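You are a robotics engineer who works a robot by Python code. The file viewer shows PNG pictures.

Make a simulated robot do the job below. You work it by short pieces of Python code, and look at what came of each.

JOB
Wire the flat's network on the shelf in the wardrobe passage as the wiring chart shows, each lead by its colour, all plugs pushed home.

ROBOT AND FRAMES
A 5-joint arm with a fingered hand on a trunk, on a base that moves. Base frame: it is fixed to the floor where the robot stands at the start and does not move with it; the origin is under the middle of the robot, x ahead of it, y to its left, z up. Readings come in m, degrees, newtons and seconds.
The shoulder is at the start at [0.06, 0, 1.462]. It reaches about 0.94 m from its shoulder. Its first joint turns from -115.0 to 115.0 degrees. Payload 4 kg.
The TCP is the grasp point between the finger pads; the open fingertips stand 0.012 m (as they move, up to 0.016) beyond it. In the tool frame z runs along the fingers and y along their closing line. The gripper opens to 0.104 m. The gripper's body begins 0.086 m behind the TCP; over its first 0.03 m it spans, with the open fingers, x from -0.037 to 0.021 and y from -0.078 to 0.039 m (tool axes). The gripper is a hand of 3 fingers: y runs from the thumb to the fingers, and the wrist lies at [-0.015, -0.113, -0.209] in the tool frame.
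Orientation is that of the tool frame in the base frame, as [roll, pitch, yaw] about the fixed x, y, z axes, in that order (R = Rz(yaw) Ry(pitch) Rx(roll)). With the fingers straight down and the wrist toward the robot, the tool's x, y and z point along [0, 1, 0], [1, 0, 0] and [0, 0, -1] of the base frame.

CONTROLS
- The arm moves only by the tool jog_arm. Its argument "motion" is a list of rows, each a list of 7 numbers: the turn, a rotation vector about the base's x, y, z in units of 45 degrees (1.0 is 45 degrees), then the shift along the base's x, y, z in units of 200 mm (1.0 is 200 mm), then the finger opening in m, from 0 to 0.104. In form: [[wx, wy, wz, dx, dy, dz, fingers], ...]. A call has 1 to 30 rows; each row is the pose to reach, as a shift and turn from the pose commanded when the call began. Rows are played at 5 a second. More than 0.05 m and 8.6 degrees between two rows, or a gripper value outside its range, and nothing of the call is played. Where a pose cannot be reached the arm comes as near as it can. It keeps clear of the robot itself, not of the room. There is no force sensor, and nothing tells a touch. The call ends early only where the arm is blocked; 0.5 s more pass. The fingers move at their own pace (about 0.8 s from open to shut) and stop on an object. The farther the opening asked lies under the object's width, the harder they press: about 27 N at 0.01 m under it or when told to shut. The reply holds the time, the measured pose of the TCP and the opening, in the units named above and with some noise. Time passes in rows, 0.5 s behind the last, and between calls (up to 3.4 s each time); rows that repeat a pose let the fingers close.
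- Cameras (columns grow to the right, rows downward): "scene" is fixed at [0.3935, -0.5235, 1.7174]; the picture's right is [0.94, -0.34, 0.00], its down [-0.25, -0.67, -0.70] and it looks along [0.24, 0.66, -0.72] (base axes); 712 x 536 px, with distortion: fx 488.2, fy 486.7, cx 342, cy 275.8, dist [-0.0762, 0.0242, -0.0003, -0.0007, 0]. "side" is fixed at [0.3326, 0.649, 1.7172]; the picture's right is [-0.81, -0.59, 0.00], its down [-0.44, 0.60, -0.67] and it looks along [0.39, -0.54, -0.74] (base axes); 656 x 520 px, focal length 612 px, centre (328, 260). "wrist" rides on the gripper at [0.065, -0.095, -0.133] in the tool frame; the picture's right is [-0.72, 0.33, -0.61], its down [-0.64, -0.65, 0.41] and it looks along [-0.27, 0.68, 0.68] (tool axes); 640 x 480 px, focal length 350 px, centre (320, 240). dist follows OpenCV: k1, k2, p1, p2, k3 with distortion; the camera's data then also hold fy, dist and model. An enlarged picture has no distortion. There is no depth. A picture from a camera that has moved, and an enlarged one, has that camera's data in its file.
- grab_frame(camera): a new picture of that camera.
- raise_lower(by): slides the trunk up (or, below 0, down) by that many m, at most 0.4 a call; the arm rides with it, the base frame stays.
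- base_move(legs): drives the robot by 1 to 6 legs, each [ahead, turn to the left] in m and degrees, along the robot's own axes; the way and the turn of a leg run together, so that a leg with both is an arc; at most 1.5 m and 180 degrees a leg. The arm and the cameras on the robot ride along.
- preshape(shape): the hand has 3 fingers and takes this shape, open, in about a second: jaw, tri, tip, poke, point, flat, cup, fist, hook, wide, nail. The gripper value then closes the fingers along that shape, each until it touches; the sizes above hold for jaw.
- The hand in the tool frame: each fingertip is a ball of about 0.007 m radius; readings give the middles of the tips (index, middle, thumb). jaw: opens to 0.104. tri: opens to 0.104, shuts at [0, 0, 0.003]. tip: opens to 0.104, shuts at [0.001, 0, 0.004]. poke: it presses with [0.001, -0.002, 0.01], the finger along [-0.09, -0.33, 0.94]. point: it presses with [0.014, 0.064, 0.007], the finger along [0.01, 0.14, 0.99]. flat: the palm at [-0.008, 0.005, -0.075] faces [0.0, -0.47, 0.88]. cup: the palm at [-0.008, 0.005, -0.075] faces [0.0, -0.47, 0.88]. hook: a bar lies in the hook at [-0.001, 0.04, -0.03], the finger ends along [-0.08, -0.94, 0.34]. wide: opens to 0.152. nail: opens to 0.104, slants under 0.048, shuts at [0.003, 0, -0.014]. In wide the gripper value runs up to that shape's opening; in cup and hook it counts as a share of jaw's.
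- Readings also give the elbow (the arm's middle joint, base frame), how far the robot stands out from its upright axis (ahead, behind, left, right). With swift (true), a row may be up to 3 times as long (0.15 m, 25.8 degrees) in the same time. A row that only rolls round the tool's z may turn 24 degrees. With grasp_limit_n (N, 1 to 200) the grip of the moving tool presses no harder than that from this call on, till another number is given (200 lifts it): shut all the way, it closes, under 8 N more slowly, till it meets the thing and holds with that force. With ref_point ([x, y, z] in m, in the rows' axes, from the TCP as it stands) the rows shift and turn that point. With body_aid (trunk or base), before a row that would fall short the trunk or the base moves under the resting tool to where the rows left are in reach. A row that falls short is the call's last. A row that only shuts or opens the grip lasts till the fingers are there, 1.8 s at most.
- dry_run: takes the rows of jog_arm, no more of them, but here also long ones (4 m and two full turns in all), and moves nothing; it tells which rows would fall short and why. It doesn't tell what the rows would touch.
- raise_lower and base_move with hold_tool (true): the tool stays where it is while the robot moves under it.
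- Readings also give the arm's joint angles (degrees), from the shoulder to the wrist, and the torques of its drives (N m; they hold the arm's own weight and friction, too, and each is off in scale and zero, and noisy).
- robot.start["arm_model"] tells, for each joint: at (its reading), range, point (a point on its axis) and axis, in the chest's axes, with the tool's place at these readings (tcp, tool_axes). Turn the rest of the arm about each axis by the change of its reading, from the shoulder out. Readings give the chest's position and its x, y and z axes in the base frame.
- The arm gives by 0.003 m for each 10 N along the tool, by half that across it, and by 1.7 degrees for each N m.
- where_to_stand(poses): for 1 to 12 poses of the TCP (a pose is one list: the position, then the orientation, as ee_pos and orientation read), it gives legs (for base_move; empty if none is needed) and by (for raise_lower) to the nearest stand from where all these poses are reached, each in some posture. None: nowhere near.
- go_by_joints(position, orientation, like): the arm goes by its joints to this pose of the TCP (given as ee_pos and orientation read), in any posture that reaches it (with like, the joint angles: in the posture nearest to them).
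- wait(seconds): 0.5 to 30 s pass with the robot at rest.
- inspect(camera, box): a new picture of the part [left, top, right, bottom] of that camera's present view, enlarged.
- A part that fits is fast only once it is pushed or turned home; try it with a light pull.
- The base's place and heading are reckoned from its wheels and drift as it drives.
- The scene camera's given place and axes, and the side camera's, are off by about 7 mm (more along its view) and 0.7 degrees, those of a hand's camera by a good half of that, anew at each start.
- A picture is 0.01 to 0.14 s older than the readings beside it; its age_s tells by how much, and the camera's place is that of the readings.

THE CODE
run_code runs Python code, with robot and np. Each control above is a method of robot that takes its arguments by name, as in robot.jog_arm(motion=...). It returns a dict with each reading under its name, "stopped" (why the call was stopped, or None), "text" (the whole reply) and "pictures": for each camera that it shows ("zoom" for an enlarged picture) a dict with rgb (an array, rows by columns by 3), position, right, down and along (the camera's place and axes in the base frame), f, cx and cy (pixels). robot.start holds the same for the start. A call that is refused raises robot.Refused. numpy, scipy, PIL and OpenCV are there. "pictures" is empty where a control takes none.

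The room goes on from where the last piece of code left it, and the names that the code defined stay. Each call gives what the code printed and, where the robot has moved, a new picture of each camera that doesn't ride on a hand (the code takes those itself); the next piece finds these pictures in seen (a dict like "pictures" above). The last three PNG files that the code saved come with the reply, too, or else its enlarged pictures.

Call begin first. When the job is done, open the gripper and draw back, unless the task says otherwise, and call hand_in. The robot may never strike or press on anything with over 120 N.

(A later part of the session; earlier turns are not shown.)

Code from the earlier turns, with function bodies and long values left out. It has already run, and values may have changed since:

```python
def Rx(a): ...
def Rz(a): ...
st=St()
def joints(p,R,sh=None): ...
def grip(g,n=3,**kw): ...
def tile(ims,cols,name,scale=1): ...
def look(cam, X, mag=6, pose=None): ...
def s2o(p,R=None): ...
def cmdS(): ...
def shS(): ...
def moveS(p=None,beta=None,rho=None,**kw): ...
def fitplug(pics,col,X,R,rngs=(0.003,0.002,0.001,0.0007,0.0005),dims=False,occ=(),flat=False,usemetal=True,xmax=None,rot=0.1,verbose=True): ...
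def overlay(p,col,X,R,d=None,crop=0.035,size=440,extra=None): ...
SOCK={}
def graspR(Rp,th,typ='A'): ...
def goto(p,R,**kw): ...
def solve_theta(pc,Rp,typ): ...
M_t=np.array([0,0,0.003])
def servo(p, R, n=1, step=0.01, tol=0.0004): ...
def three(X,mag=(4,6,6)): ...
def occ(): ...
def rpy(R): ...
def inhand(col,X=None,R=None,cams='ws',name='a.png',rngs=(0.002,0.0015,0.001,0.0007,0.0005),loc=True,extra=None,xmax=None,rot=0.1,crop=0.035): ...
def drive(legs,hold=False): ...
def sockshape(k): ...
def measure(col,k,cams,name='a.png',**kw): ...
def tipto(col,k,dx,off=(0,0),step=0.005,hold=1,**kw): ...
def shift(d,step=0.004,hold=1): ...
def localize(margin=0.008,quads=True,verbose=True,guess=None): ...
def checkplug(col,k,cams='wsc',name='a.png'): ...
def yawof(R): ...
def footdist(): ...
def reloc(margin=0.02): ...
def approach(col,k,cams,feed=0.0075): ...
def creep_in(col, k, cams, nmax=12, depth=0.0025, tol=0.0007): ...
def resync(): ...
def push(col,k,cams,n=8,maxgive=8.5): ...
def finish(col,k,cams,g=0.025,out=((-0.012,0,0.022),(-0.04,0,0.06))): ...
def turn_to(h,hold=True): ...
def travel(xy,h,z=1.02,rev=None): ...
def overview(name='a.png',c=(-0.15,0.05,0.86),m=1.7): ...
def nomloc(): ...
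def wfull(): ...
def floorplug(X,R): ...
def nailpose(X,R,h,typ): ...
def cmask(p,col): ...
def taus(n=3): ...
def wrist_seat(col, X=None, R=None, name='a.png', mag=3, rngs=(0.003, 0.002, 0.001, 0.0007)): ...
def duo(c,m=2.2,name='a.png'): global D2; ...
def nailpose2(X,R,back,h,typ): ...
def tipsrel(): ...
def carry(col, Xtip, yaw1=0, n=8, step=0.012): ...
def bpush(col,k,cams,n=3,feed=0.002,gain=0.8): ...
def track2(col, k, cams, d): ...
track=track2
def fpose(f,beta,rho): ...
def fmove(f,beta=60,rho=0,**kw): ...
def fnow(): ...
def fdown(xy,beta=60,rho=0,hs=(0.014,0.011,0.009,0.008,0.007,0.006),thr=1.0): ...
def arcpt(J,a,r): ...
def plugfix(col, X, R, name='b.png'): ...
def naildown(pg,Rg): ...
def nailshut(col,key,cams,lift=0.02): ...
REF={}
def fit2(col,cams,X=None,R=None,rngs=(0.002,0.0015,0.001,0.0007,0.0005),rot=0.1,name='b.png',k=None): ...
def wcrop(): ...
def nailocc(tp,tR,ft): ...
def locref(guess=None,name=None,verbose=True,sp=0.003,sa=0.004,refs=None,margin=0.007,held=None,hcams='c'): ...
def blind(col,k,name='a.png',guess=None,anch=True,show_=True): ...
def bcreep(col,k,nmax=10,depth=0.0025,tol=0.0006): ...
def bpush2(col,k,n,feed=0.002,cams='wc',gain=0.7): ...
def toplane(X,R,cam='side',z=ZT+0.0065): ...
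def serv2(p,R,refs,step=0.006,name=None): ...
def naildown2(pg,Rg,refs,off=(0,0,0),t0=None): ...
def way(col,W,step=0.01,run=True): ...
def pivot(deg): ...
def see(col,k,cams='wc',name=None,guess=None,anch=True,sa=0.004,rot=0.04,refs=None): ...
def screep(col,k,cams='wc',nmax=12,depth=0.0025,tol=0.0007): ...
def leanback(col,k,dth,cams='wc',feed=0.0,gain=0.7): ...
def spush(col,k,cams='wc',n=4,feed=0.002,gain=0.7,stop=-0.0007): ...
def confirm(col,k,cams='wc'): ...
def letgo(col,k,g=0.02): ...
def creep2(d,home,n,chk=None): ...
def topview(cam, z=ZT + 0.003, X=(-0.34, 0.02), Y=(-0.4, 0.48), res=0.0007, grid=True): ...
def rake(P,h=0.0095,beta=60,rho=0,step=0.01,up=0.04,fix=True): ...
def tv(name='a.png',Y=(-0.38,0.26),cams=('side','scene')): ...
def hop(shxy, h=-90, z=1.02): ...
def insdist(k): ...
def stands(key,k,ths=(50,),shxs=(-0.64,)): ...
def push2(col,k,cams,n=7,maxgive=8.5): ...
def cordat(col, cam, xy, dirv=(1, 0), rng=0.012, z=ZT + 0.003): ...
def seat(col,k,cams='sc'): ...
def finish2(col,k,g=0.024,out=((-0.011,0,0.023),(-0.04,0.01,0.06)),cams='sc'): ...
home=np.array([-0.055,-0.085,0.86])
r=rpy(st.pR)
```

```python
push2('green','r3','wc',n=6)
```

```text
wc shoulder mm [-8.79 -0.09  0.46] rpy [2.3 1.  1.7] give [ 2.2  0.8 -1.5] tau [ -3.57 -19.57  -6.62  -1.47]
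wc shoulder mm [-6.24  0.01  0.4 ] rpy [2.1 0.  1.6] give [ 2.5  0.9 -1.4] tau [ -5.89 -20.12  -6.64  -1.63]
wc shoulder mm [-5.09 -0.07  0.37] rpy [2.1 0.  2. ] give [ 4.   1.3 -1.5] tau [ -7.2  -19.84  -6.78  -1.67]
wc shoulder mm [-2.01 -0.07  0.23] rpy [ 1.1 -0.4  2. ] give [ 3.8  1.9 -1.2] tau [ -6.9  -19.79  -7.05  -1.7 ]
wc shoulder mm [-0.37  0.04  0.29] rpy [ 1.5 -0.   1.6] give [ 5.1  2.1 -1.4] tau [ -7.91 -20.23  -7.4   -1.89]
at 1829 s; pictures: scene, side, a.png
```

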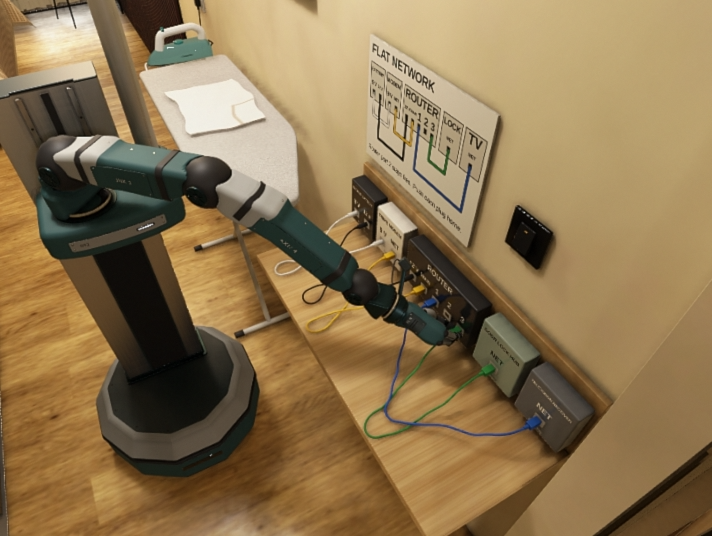

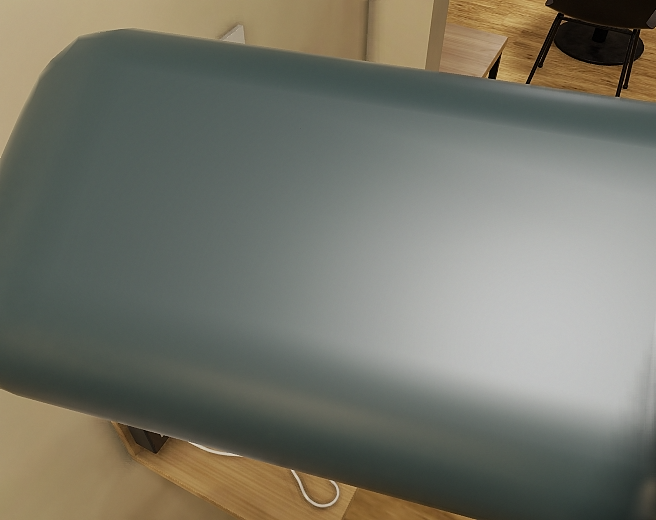

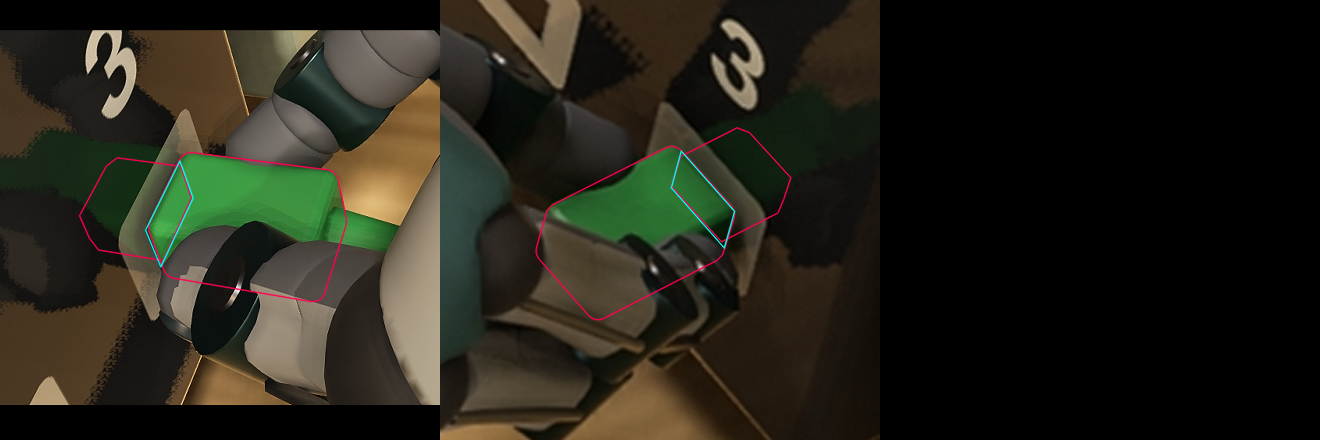

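```python
track('green','r3','wc',[0.0025,0,0]);tot=0
for i in range(7):
    track('green','r3','wc',[-0.002,0,0]);tot+=0.002
    if st.tau[0]>1.6:break
print('pulled back',tot)
track('green','r3','wc',[(tot-0.002)/2,0,0]);track('green','r3','wc',[(tot-0.002)/2,0,0])
track('green','r3','wc',[-(tot-0.002)*0.55,0,0])
grip(0.024,4);shift((-0.011,0,0.023),step=0.006);shift((-0.04,0.0,0.06),step=0.015);resync()
reloc(0.012);checkplug('green','r3','wc')
```

```text
wc shoulder mm [-0.22  0.14  0.23] rpy [ 1.  -0.2  1. ] give [ 7.2  2.1 -1.2] tau [-10.07 -20.03  -7.56  -2.  ]
wc shoulder mm [-0.17  0.22  0.28] rpy [1.3 0.1 0.5] give [ 5.5  1.8 -1.4] tau [ -8.11 -19.24  -7.03  -1.62]
wc shoulder mm [-0.17  0.28  0.28] rpy [ 1.4 -0.1  0.3] give [ 3.8  1.8 -1.3] tau [ -6.42 -18.75  -6.73  -1.3 ]
wc shoulder mm [-0.18  0.33  0.34] rpy [ 1.5 -0.   0. ] give [ 2.2  1.7 -1.3] tau [ -3.89 -19.38  -6.26  -1.31]
wc shoulder mm [-0.16  0.34  0.32] rpy [ 1.8 -0.1  0. ] give [ 0.7  1.6 -1.2] tau [ -1.78 -19.13  -4.83  -0.83]
wc shoulder mm [-0.21  0.41  0.35] rpy [ 2.2 -0.1 -0.1] give [-1.   1.5 -1.1] tau [ -0.64 -17.82  -4.88  -0.46]
wc shoulder mm [-0.35  0.5   0.29] rpy [ 2.4 -0.6 -0.9] give [-2.4  1.3 -0.7] tau [  0.51 -16.94  -3.36  -0.02]
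wc shoulder mm [-0.56  0.56  0.13] rpy [ 2.2 -1.4 -1.9] give [-3.6  1.1 -0.3] tau [  3.67 -16.76  -2.57   0.07]
pulled back 0.014
wc shoulder mm [-0.64  0.09  0.22] rpy [-5.2  0.1  1.3] give [ 0.6  2.5 -1.5] tau [ -4.44 -19.79  -6.21  -1.35]
wc shoulder mm [ 0.79  0.58 -0.37] rpy [-4.6  0.  -1.1] give [ 4.1  1.7 -2.5] tau [ -7.51 -18.15  -5.46  -0.84]
wc shoulder mm [-0.48  0.63  0.18] rpy [-0.3 -0.7 -2.5] give [-1.3  1.3 -2.4] tau [ -2.53 -16.65  -4.31   0.14]
coarse 5 0 shift mm [-0.4  0.6  1.5] yaw 0.11
loc n=5 med=0.01px tcp [-0.0685 -0.0431  0.9516] true-cmd mm [ 0.11  0.03 -0.18] deg [-0.09 -0.01 -0.04]
anchored: base [ -0.6333   0.5894 -90.3642] sh [-0.6337  0.5294  1.1617]
green X [-0.0005 -0.0453  0.8643] rpy [ 0.5 -0.8 -1.9] n [88, 112] med 0.26
r3 shoulder - socket mm [-0.54  0.43  0.19]
at 1844 s; pictures: scene, side, a.png
```

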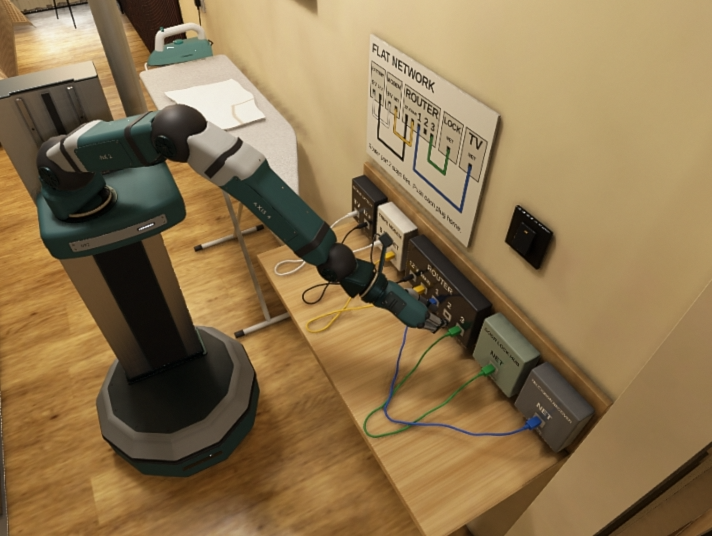

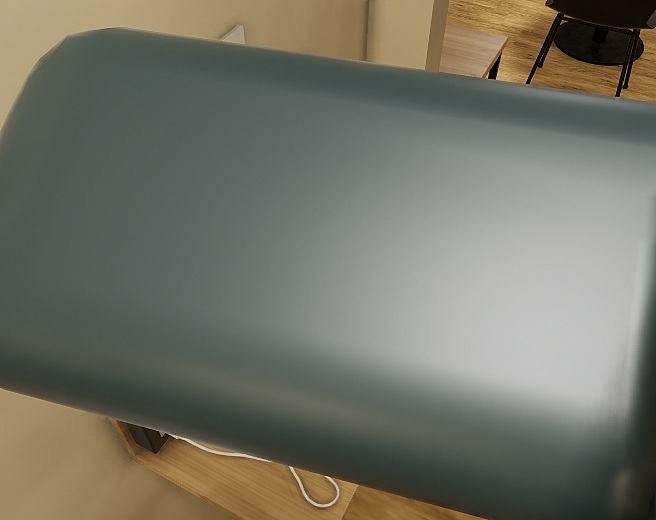

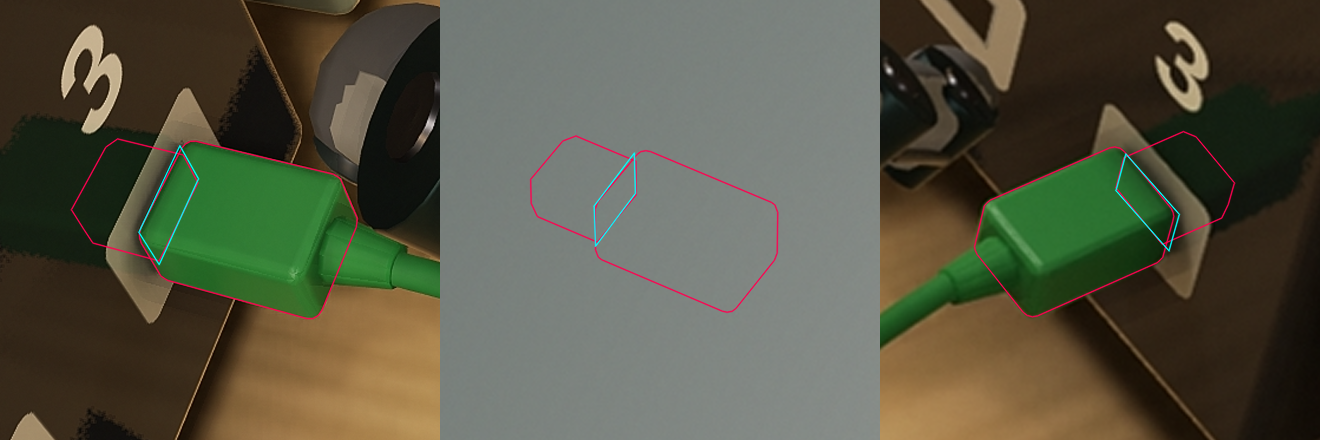

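```python
shift([-0.07,0.04,0.06],step=0.02)
moveS([-0.25,0.27,1.07],55,10)
drive([[0.40,0]],False);resync()
moveS([-0.36,-0.22,1.1],55,10)
ALL=[('white','bat9'),('black','bat12'),('white','mod9'),('yellow','modN'),('black','r12'),('yellow','wan'),('blue','r1'),('green','r3'),('green','lock'),('blue','tv')]
def checkall(cams='sc'):
    T1=[];T2=[]
    for col,k in ALL:
        c=SOCK[k]-[0.01,0,0];pics=[look('side',c),look('scene',c)]
        X,R,_=fitplug(pics,col,SOCK[k].copy(),np.eye(3),occ=occ(),rngs=(0.002,0.001,0.0007,0.0005),usemetal=False,verbose=False)
        print(col,k,((X-SOCK[k])*1000).round(2),rpy(R))
        T1.append(overlay(pics[0],col,X,R,extra=sockshape(k),size=340));T2.append(overlay(pics[1],col,X,R,extra=sockshape(k),size=340))
    tile(T1,5,'a.png');tile(T2,5,'b.png')
checkall()
```

```text
base [ -0.6392   0.1983 -90.6543] sh [-0.6399  0.1383  1.1611]
white bat9 [-0.1   0.16 -0.2 ] [ 0.  -2.2 -0.3]
black bat12 [ 0.26  0.17 -0.09] [ 0.  -1.3 -0.1]
white mod9 [0.03 0.03 0.32] [0.  0.8 0.2]
yellow modN [-0.28 -0.05  0.14] [-0.1  0.6  0.8]
black r12 [ 0.16  0.06 -0.13] [ 0.  -1.7  0.2]
yellow wan [-0.62  0.31 -0.02] [-3.4  0.7 -2.1]
blue r1 [-0.25  0.31  0.13] [ 0.8 -0.1  0.6]
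green r3 [-0.46  0.52 -0.  ] [-0.5 -0.8 -1.9]
green lock [-0.32  0.34  0.33] [-1.5 -1.1 -0.2]
blue tv [-0.73  0.43  0.02] [-1.9 -0.4 -1.2]
at 1854 s; pictures: scene, side, a.png, b.png
```

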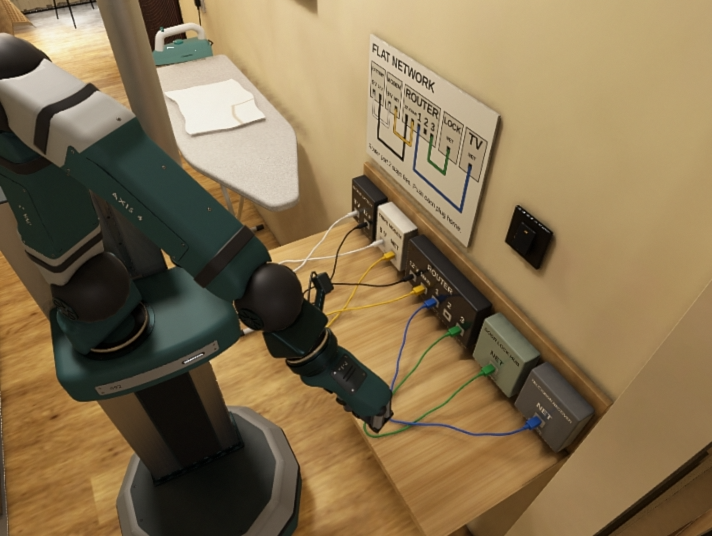

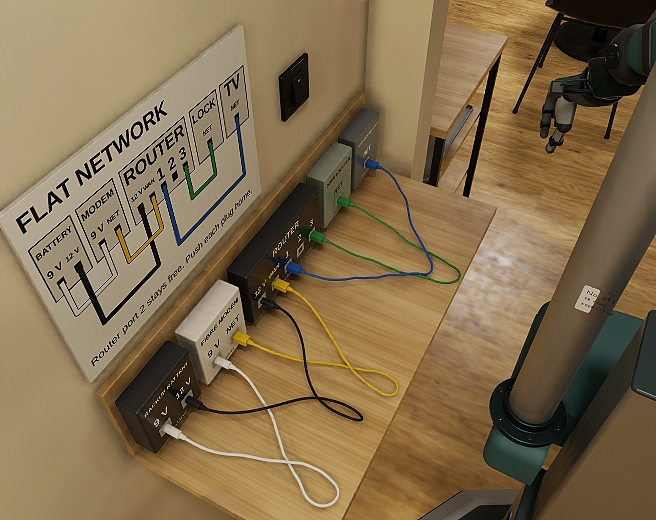

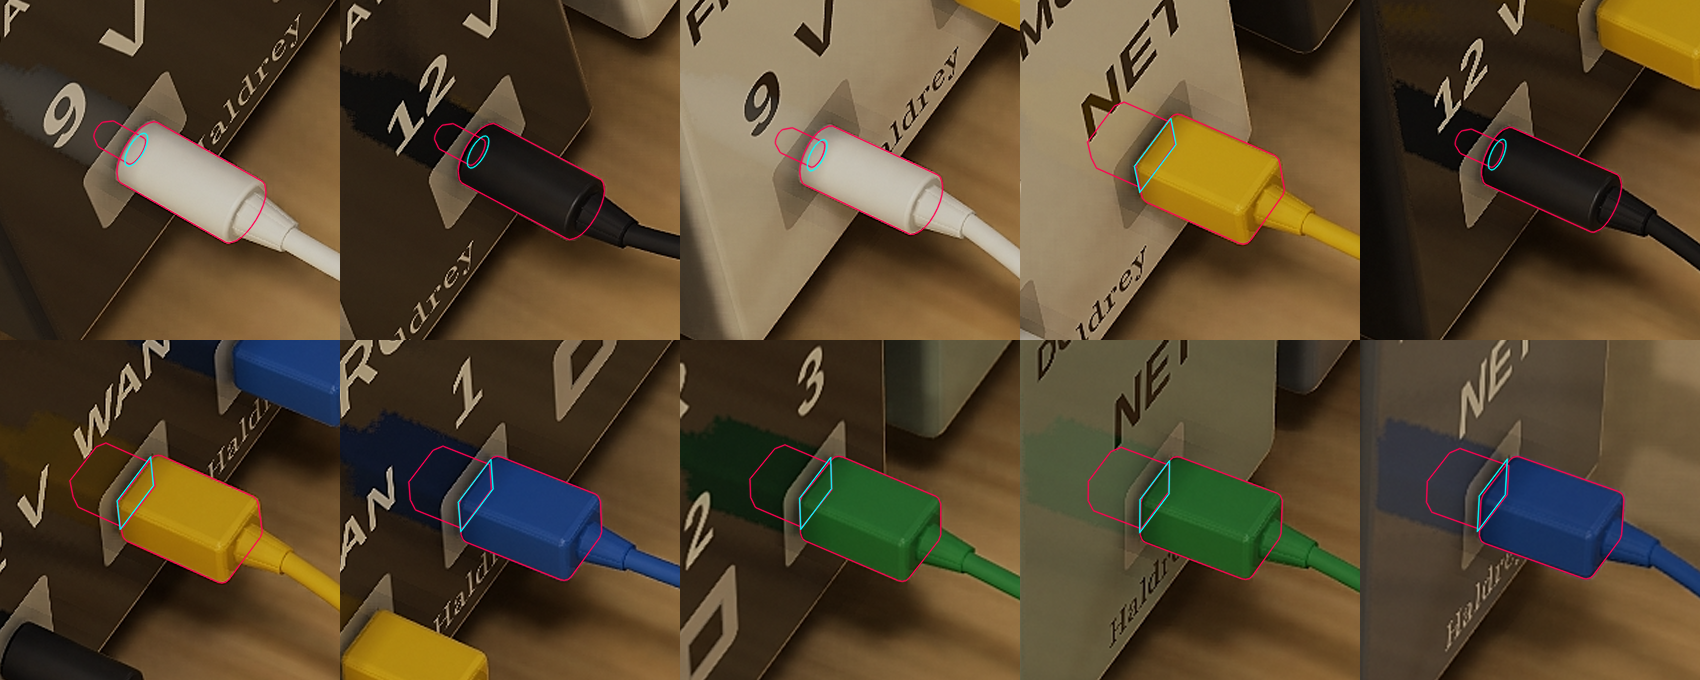

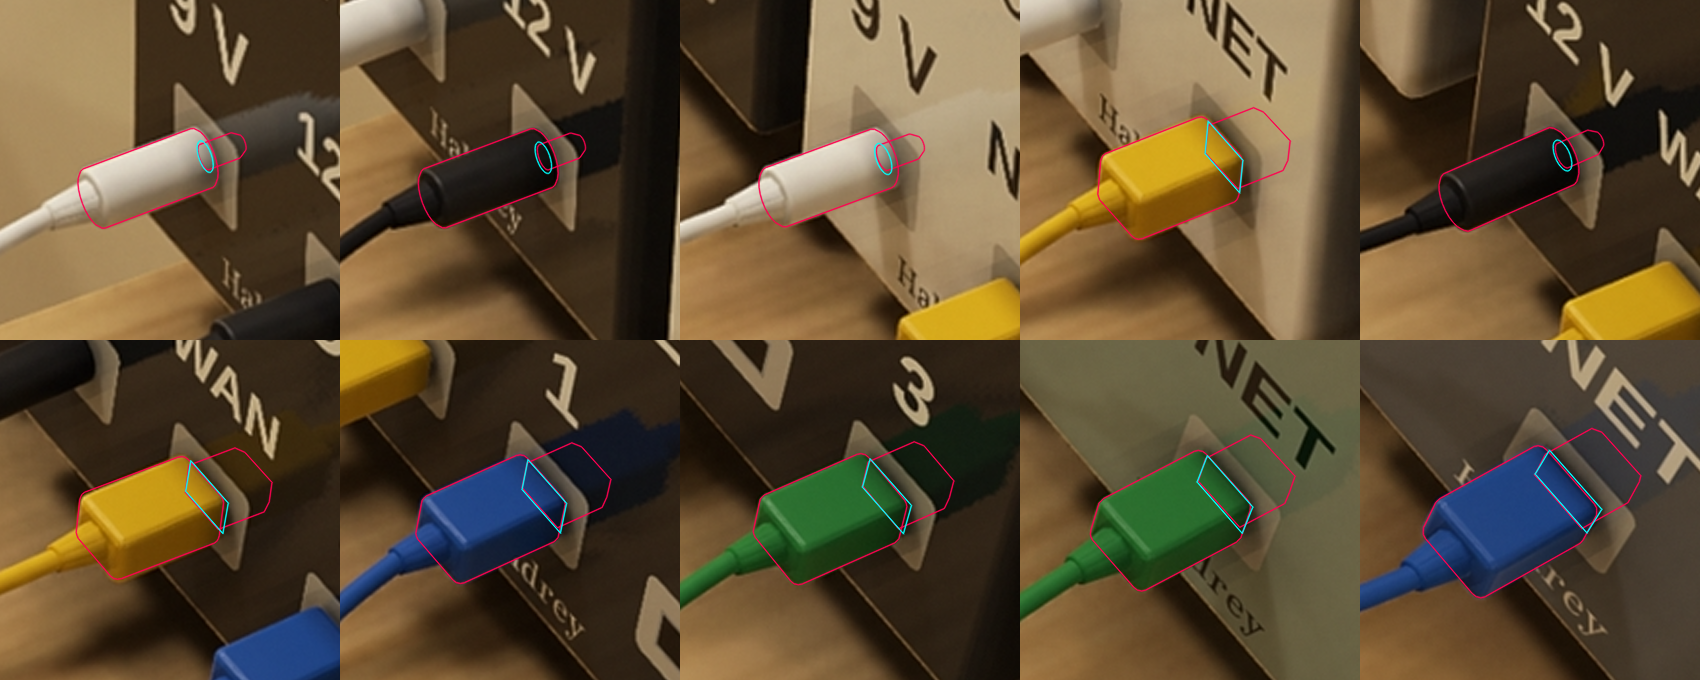

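```python
REF['tv']=('blue',SOCK['tv']+[-0.00073,0.0004,0],Rz(-1.2)@Rx(-1.9))
moveS([-0.22,-0.22,1.05],45,30)
drive([[shS()[1]-0.255,0]],False);resync()
moveS([-0.16,-0.14,0.98],38,40);reloc()
pc=SOCK['tv']+[-0.0167,0,0.0015];th=solve_theta(pc,np.eye(3),'A');Rg=graspR(np.eye(3),th,'A');pg=pc-Rg@M_t;print(th,joints(*s2o(pg,Rg)))
grip(0.025,3)
goto(pg+[-0.05,0.02,0.08],Rg,step=0.02);servo(pg+[-0.025,0.004,0.045],Rg,0,step=0.015)
serv2(pg+[-0.011,0,0.023],Rg,['tv'],step=0.008,name='b.png')
serv2(pg+[-0.005,0,0.010],Rg,['tv'],step=0.005,name='b.png')
tile(three(pg),3,'a.png',0.65)
```

```text
base [ -0.6433   0.3165 -90.591 ] sh [-0.6439  0.2565  1.1622]
coarse 5 0 shift mm [ 3.3 -4.7 -0.3] yaw 0.06
loc n=6 med=0.01px tcp [-0.1563 -0.1445  0.979 ] true-cmd mm [ 0.41  0.18 -0.74] deg [-0.1  -0.09 -0.11]
anchored: base [ -0.6366   0.3119 -90.6558] sh [-0.6373  0.2519  1.1592]
51.316454532470104 [-34.3886  -7.5163  45.1605  -7.6988  64.1967   0.6445]
servo err mm [ 0.69 -0.39 -1.26] deg [-0.37  0.61 -0.78]
locref ['t_tv', 'TELE', 'RECE'] [('tv', 76)] [] med 0.17 true-cmd mm [-0.26 -1.52  0.62] deg [ 0.02  0.21 -0.01]
locref ['t_tv', 'TELE', 'RECE'] [('tv', 76)] [] med 0.12 true-cmd mm [0.22 1.26 0.24] deg [-0.14  0.1   0.02]
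at 1866 s; pictures: scene, side, b.png, a.png
```

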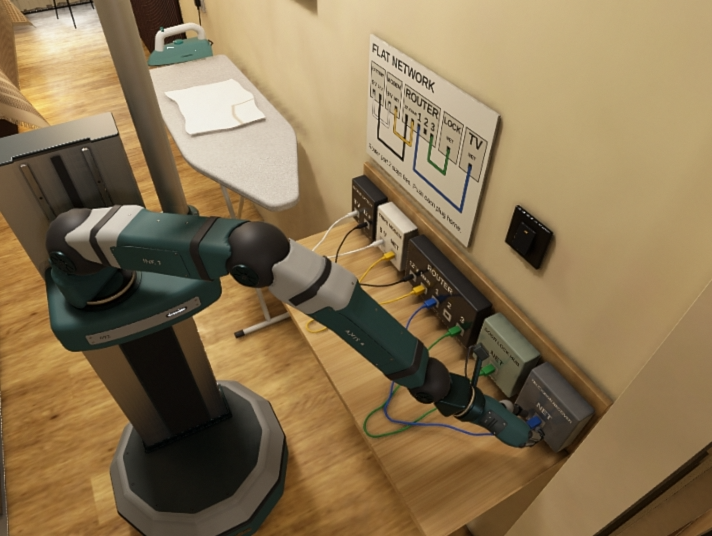

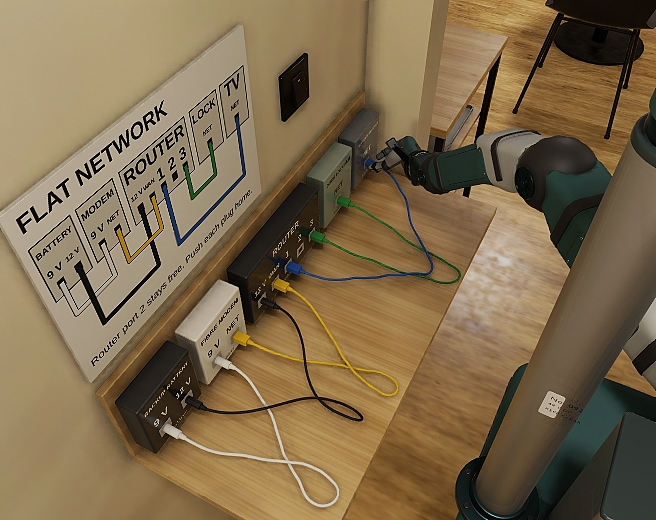

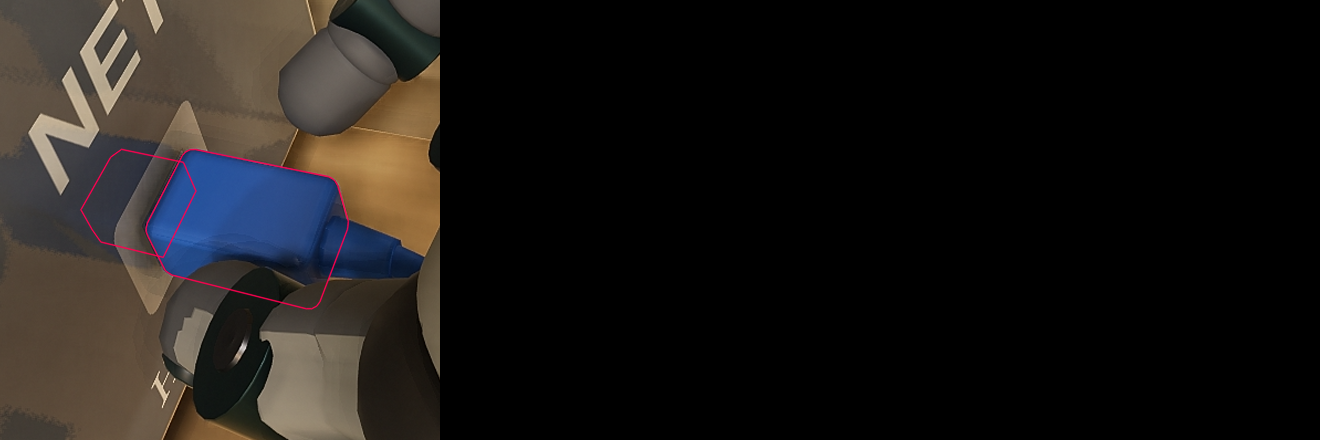

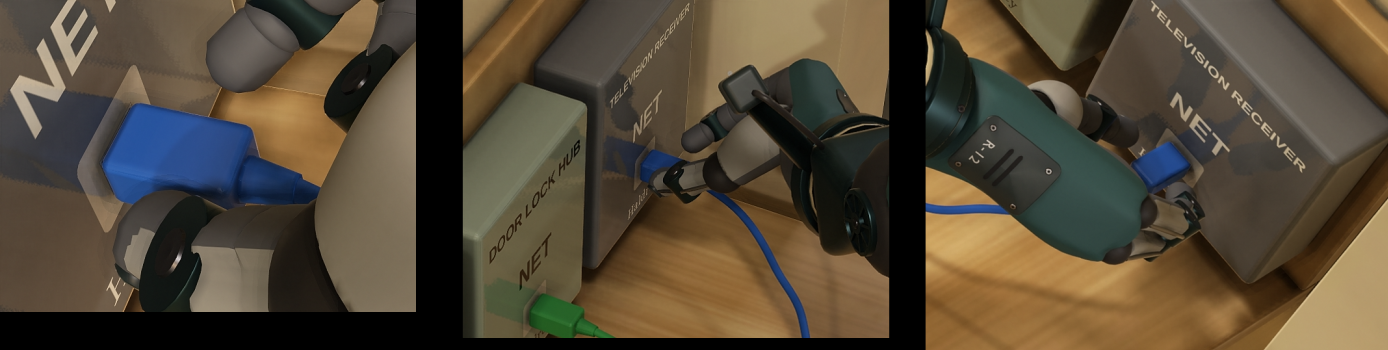

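```python
pq=pg+[0,-0.0009,0]
serv2(pq+[-0.002,0,0.003],Rg,['tv'],step=0.004);serv2(pq,Rg,['tv'],step=0.003);print((st.tp-pq)*1000)
for lim in [5,20,200]:grip(0.0,4,grasp_limit_n=lim)
seat('blue','tv');tot=0
for i in range(5):
    shift([0.002,0.0002,0],step=0.002);tot+=0.002;seat('blue','tv')
    if st.tau[0]<-6.5:break
shift([-tot*0.55,0,0],step=0.002);seat('blue','tv')
grip(0.025,4);shift((-0.011,0.001,0.023),step=0.006);shift((-0.04,0.02,0.06),step=0.015);resync()
shift([-0.06,0.04,0.04],step=0.02)
checkplug('blue','tv','sc')
```

```text
locref ['t_tv', 'TELE', 'RECE'] [('tv', 82)] [] med 0.1 true-cmd mm [-0.76  0.11  0.93] deg [-0.09  0.15  0.06]
locref ['t_tv', 'TELE', 'RECE'] [('tv', 84)] [] med 0.11 true-cmd mm [-0.05  0.42  1.1 ] deg [-0.13  0.15  0.04]
[-0.0513  0.421   1.0991]
  shoulder [-0.7   0.35  0.3 ] [-0.2 -1.8  1.1] tau [ -0.13 -18.54  -5.46  -0.98]
  shoulder [-0.67  0.29  0.27] [ 0.1 -1.8  1.4] tau [ -1.05 -18.89  -5.81  -1.38]
  shoulder [-0.66  0.29  0.18] [-0.3 -1.   1.5] tau [ -4.24 -19.49  -6.29  -1.59]
  shoulder [-0.25  0.19  0.16] [-0.7 -1.5  2.4] tau [ -6.48 -20.23  -7.1   -1.78]
  shoulder [-0.18  0.19  0.22] [-0.8 -1.1  2.5] tau [ -8.13 -20.39  -8.19  -2.28]
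  shoulder [-0.07  0.32  0.32] [-0.3 -0.4  1.6] tau [ -5.03 -19.96  -7.52  -1.9 ]
blue X [-0.0001 -0.2938  0.8639] rpy [-2.3  0.   0. ] n [68, 119] med 0.12
tv shoulder - socket mm [-0.12  0.17  0.15]
at 1882 s; pictures: scene, side, a.png
```

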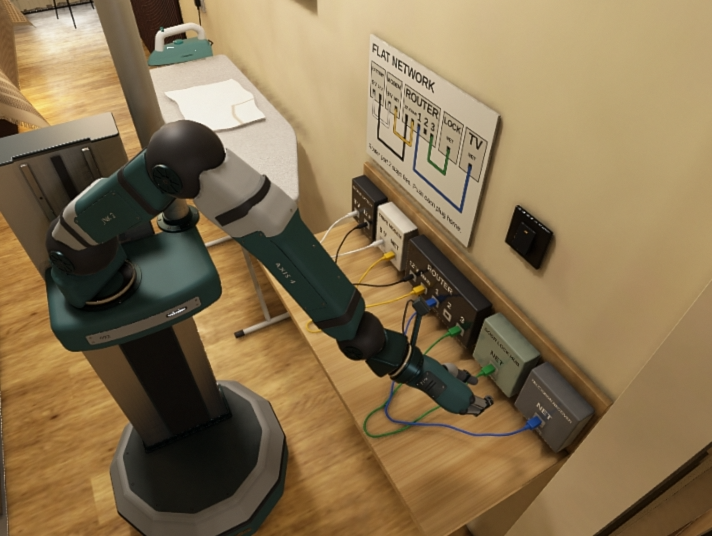

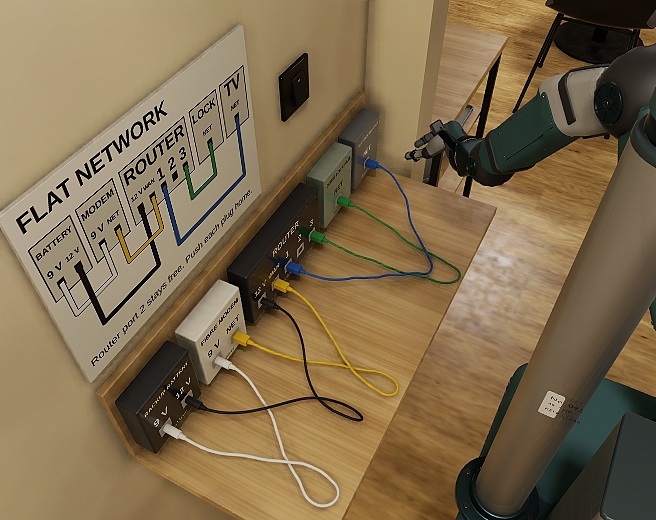

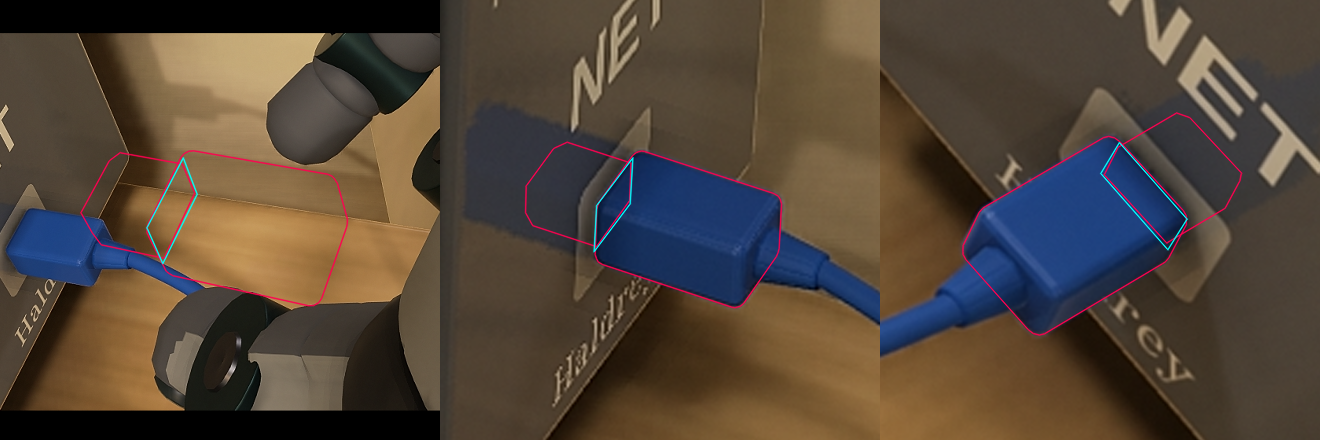

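```python
def repress_go(col,k,X0,R0,g=0.024):
    global pg,Rg
    REF[k]=(col,SOCK[k]+X0,R0)
    pc=SOCK[k]+[-0.0167,0,0.001];th=solve_theta(pc,np.eye(3),'A');Rg=graspR(np.eye(3),th,'A');pg=pc-Rg@M_t+[0,-0.0008,0];print(th,joints(*s2o(pg,Rg)))
    grip(g,3)
    goto(pg+[-0.05,0.01,0.08],Rg,step=0.02);servo(pg+[-0.025,0.002,0.045],Rg,0,step=0.015)
    serv2(pg+[-0.011,0,0.023],Rg,[k],step=0.008)
    serv2(pg+[-0.005,0,0.010],Rg,[k],step=0.005)
    tile(three(pg),3,'a.png',0.65)
def repress(col,k,cams,g=0.024):
    serv2(pg+[-0.002,0,0.003],Rg,[k],step=0.004);serv2(pg,Rg,[k],step=0.003);print((st.tp-pg)*1000)
    for lim in [5,20,200]:grip(0.0,4,grasp_limit_n=lim)
    tot=0
    for i in range(5):
        shift([0.002,0.0002,0],step=0.002);tot+=0.002;print(st.tau[[0,1,3,5]])
        if st.tau[0]<-7:break
    shift([-tot*0.55,0,0],step=0.002);print(st.tau[[0,1,3,5]])
    grip(g,4);shift((-0.011,0.0,0.023),step=0.006);shift((-0.04,0.0,0.06),step=0.015);resync()
    reloc(0.012);checkplug(col,k,cams)
moveS([-0.2,-0.17,1.04],42,35)
drive([[shS()[1]-0.495,0]],False);resync()
moveS([-0.16,0.08,0.99],38,40);reloc()
repress_go('green','r3',[-0.0005,0.0005,0],Rz(-1.9))
```

```text
base [ -0.635    0.5575 -90.7368] sh [-0.6358  0.4975  1.1626]
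coarse 8 0 shift mm [-0.2 -2.3 -0. ] yaw 0.12
loc n=10 med=0.02px tcp [-0.1598  0.0778  0.99  ] true-cmd mm [ 0.38  0.02 -0.  ] deg [-0.05  0.1  -0.04]
anchored: base [ -0.6331   0.5546 -90.6584] sh [-0.6338  0.4946  1.1614]
51.5842682366122 [-34.4159  -8.1946  47.3006  -9.3533  64.3839   0.6394]
localize failed 1
servo err mm [-1.89 -0.89 -1.9 ] deg [-0.76  0.76 -0.9 ]
locref ['t_r2', 't_r3', 't_lock', 't_tv', 'DOOR'] [('r3', 67)] [] med 0.17 true-cmd mm [0.36 0.71 1.91] deg [-0.02 -0.05 -0.12]
locref ['r2', 't_r2', 't_r3', 't_lock', 't_tv', 'DOOR'] [('r3', 73)] [] med 0.08 true-cmd mm [ 1.17  1.48 -0.58] deg [-0.    0.02  0.01]
at 1894 s; pictures: scene, side, a.png
```

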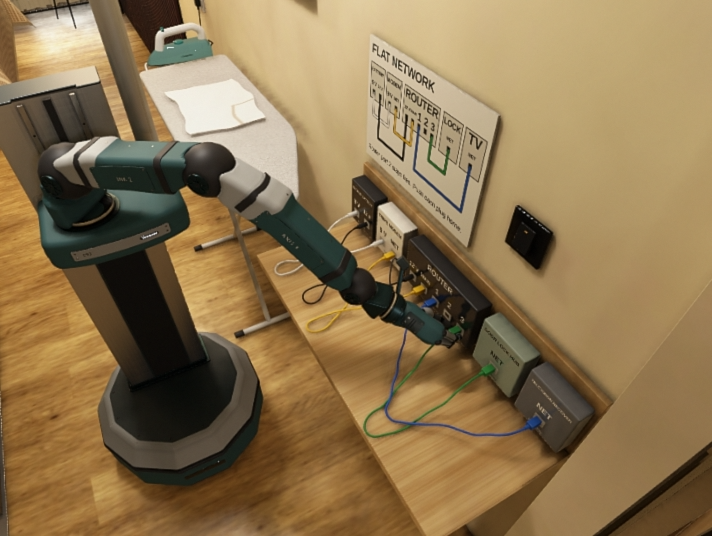

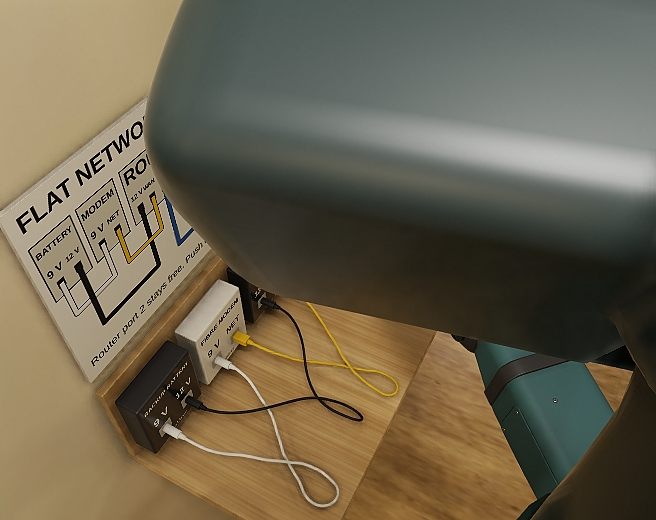

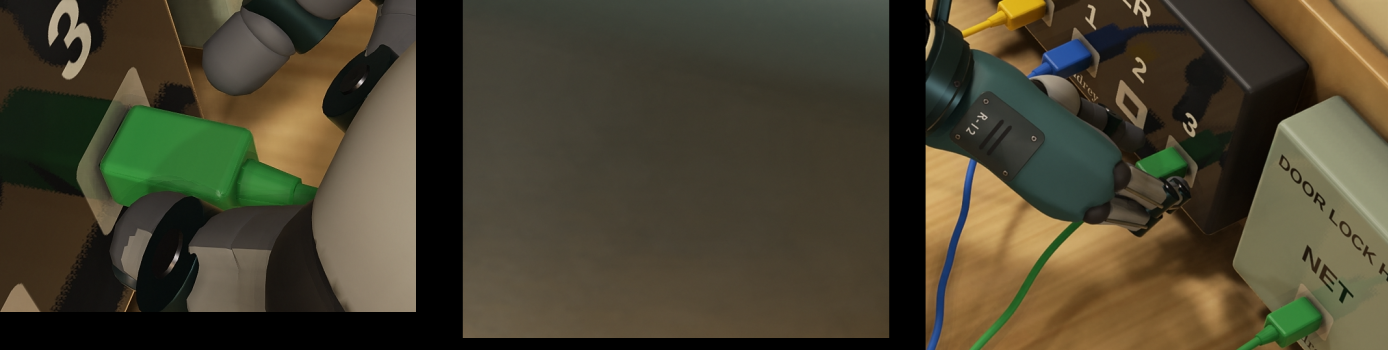

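```python
repress('green','r3','wc')
```

```text
locref ['r2', 't_r2', 't_r3', 't_lock', 't_tv', 'DOOR'] [('r3', 83)] [] med 0.17 true-cmd mm [ 0.13 -0.7  -0.5 ] deg [-0.    0.03  0.01]
locref ['r2', 't_r2', 't_r3', 't_lock', 't_tv', 'DOOR', 'HUB'] [('r3', 84)] [] med 0.15 true-cmd mm [-0.3  -0.25  0.62] deg [-0.04  0.04 -0.  ]
[-0.2993 -0.2528  0.6208]
[ -2.3  -17.41  -5.45  -0.88]
[ -3.7  -19.46  -6.12  -1.58]
[ -5.17 -19.1   -6.84  -1.7 ]
[ -7.73 -20.95  -8.48  -2.36]
[ -5.38 -18.68  -6.11  -1.14]
coarse 4 0 shift mm [-3.2  0.8 -0.2] yaw -0.07
loc n=6 med=0.01px tcp [-0.07   -0.0453  0.9504] true-cmd mm [-0.02 -0.02  0.02] deg [ 0.02 -0.01 -0.01]
anchored: base [ -0.6331   0.5562 -90.7386] sh [-0.6339  0.4962  1.1608]
green X [-0.0003 -0.0455  0.8642] rpy [ 0.6 -1.1  0.1] n [87, 110] med 0.31
r3 shoulder - socket mm [-0.32  0.22  0.11]
at 1908 s; pictures: scene, side, a.png
```

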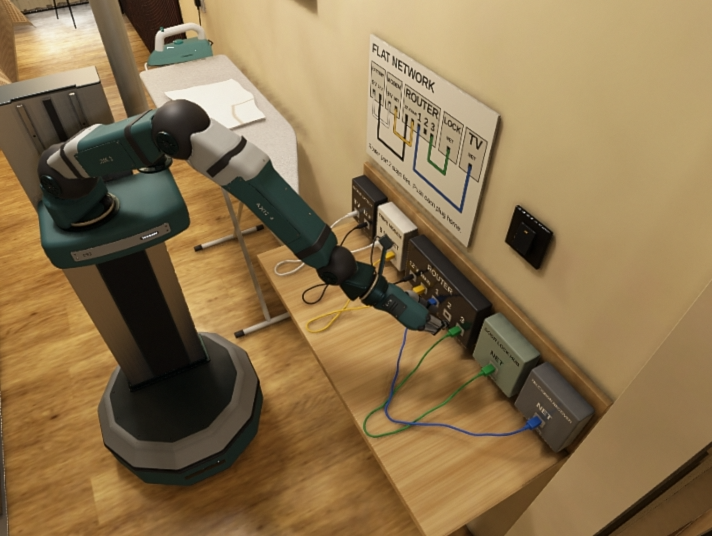

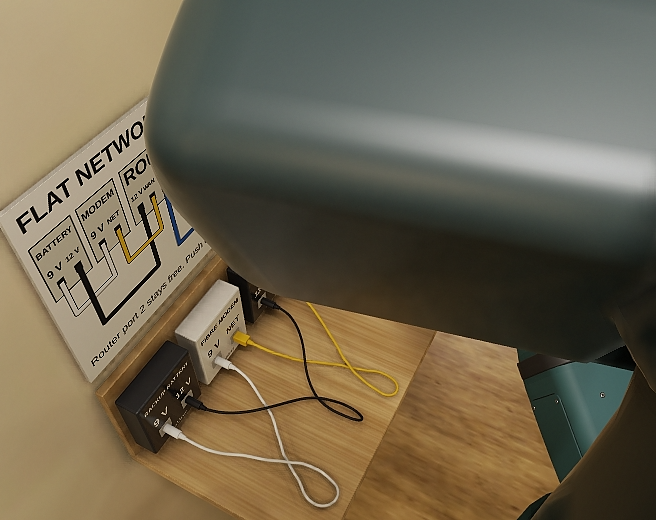

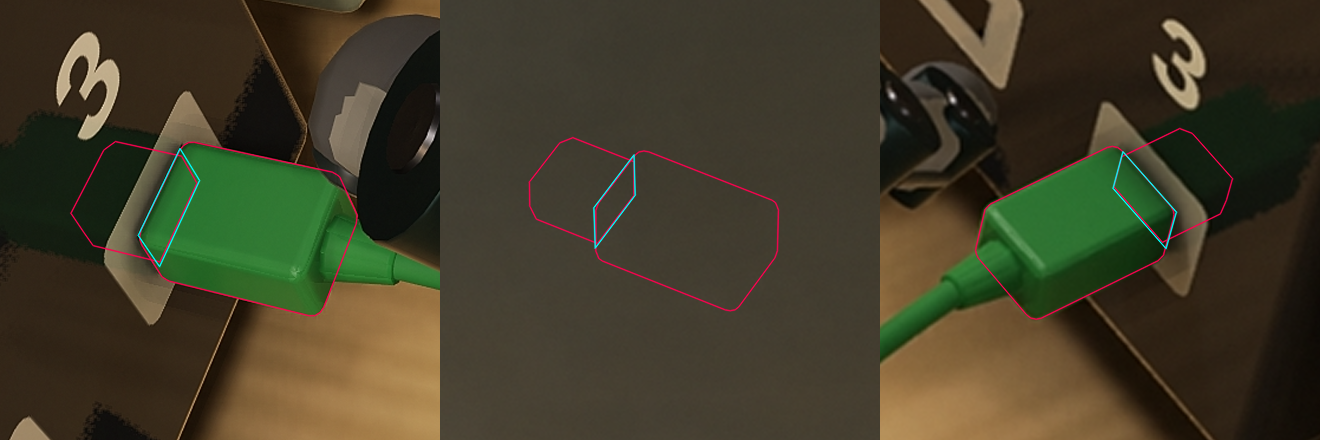

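```python
shift([-0.06,0.04,0.04],step=0.02)
drive([[shS()[1]-0.606,0]],False);resync()
moveS([-0.15,0.19,0.99],38,40);reloc();print(footdist())
repress_go('yellow','wan',[-0.0006,0.0003,0],Rz(-2.1)@Rx(-3),g=0.022)
```

```text
base [ -0.6314   0.6673 -90.8375] sh [-0.6323  0.6073  1.1625]
coarse 9 0 shift mm [ 2.2 -0.3 -2. ] yaw 0.33
loc n=15 med=0.03px tcp [-0.1472  0.1902  0.9876] true-cmd mm [ 0.63  0.51 -0.37] deg [-0.2   0.09 -0.17]
anchored: base [ -0.6328   0.6666 -90.6766] sh [-0.6335  0.6066  1.1621]
0.33693644453316896
55.16691372760143 [-33.1799 -10.2701  54.5358 -17.1244  67.1764   0.6204]
servo err mm [-0.5  -0.72 -0.48] deg [-0.71  0.64 -1.03]
locref ['r2', 't_r12', 't_wan', 't_r1', 't_r2', 't_r3', 'ROU', 'TER', 't_lock', 'DOOR'] [('wan', 65)] [] med 0.14 true-cmd mm [0.21 0.33 1.29] deg [ 0.13  0.01 -0.2 ]
locref ['r2', 't_r12', 't_wan', 't_r1', 't_r2', 't_r3', 'ROU', 'TER'] [('wan', 62)] [] med 0.2 true-cmd mm [-0.82 -0.67 -0.15] deg [ 0.15  0.17 -0.21]
at 1919 s; pictures: scene, side, a.png
```

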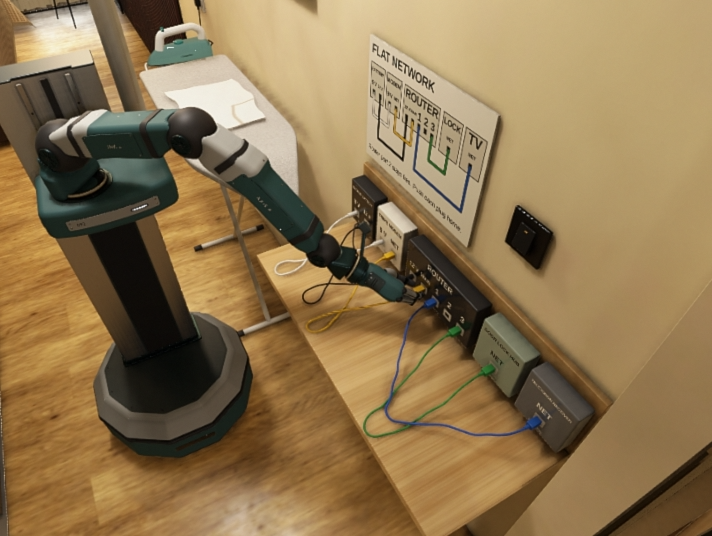

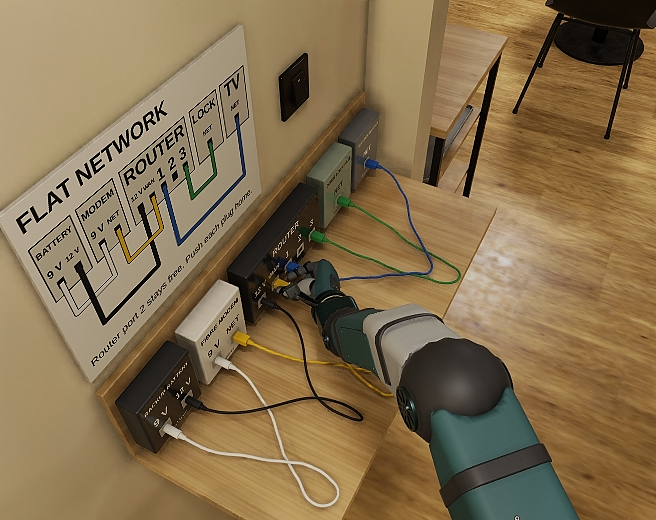

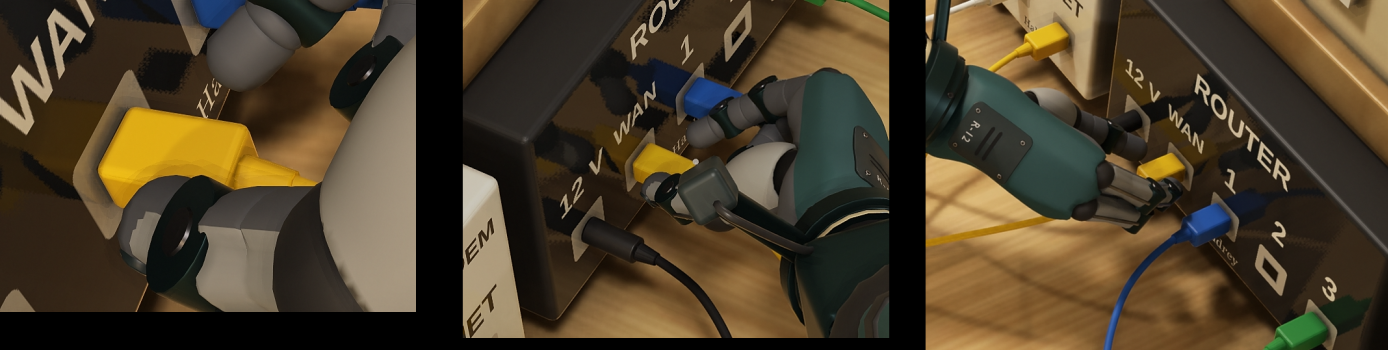

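```python
repress('yellow','wan','wsc',g=0.022)
```

```text
locref ['r2', 't_r12', 't_wan', 't_r1', 't_r2', 't_r3', 'ROU', 'TER'] [('wan', 70)] [] med 0.17 true-cmd mm [0.04 0.34 0.32] deg [ 0.11  0.15 -0.19]
locref ['r2', 't_r12', 't_wan', 't_r1', 't_r2', 't_r3', 'ROU', 'TER'] [('wan', 70)] [] med 0.21 true-cmd mm [-0.32 -0.34  0.55] deg [ 0.08  0.17 -0.21]
[-0.3161 -0.3356  0.5528]
[ -0.9  -19.07  -5.24  -1.36]
[ -2.18 -19.02  -6.37  -1.58]
[ -5.28 -20.2   -6.82  -1.9 ]
[ -6.69 -19.69  -8.16  -2.17]
[ -8.11 -20.61  -8.39  -2.63]
[ -2.37 -19.42  -6.93  -1.95]
coarse 6 0 shift mm [ 0.1 -1.  -0.3] yaw -0.19
loc n=10 med=0.02px tcp [-0.0656  0.0911  0.9501] true-cmd mm [ 0.32 -0.12 -0.04] deg [-0.06  0.19 -0.03]
anchored: base [ -0.6325   0.6674 -90.897 ] sh [-0.6334  0.6074  1.1617]
yellow X [-0.0004  0.0923  0.8644] rpy [-2.  -0.4  1. ] n [70, 103, 106] med 0.42
wan shoulder - socket mm [-0.43 -0.08  0.16]
at 1934 s; pictures: scene, side, a.png
```

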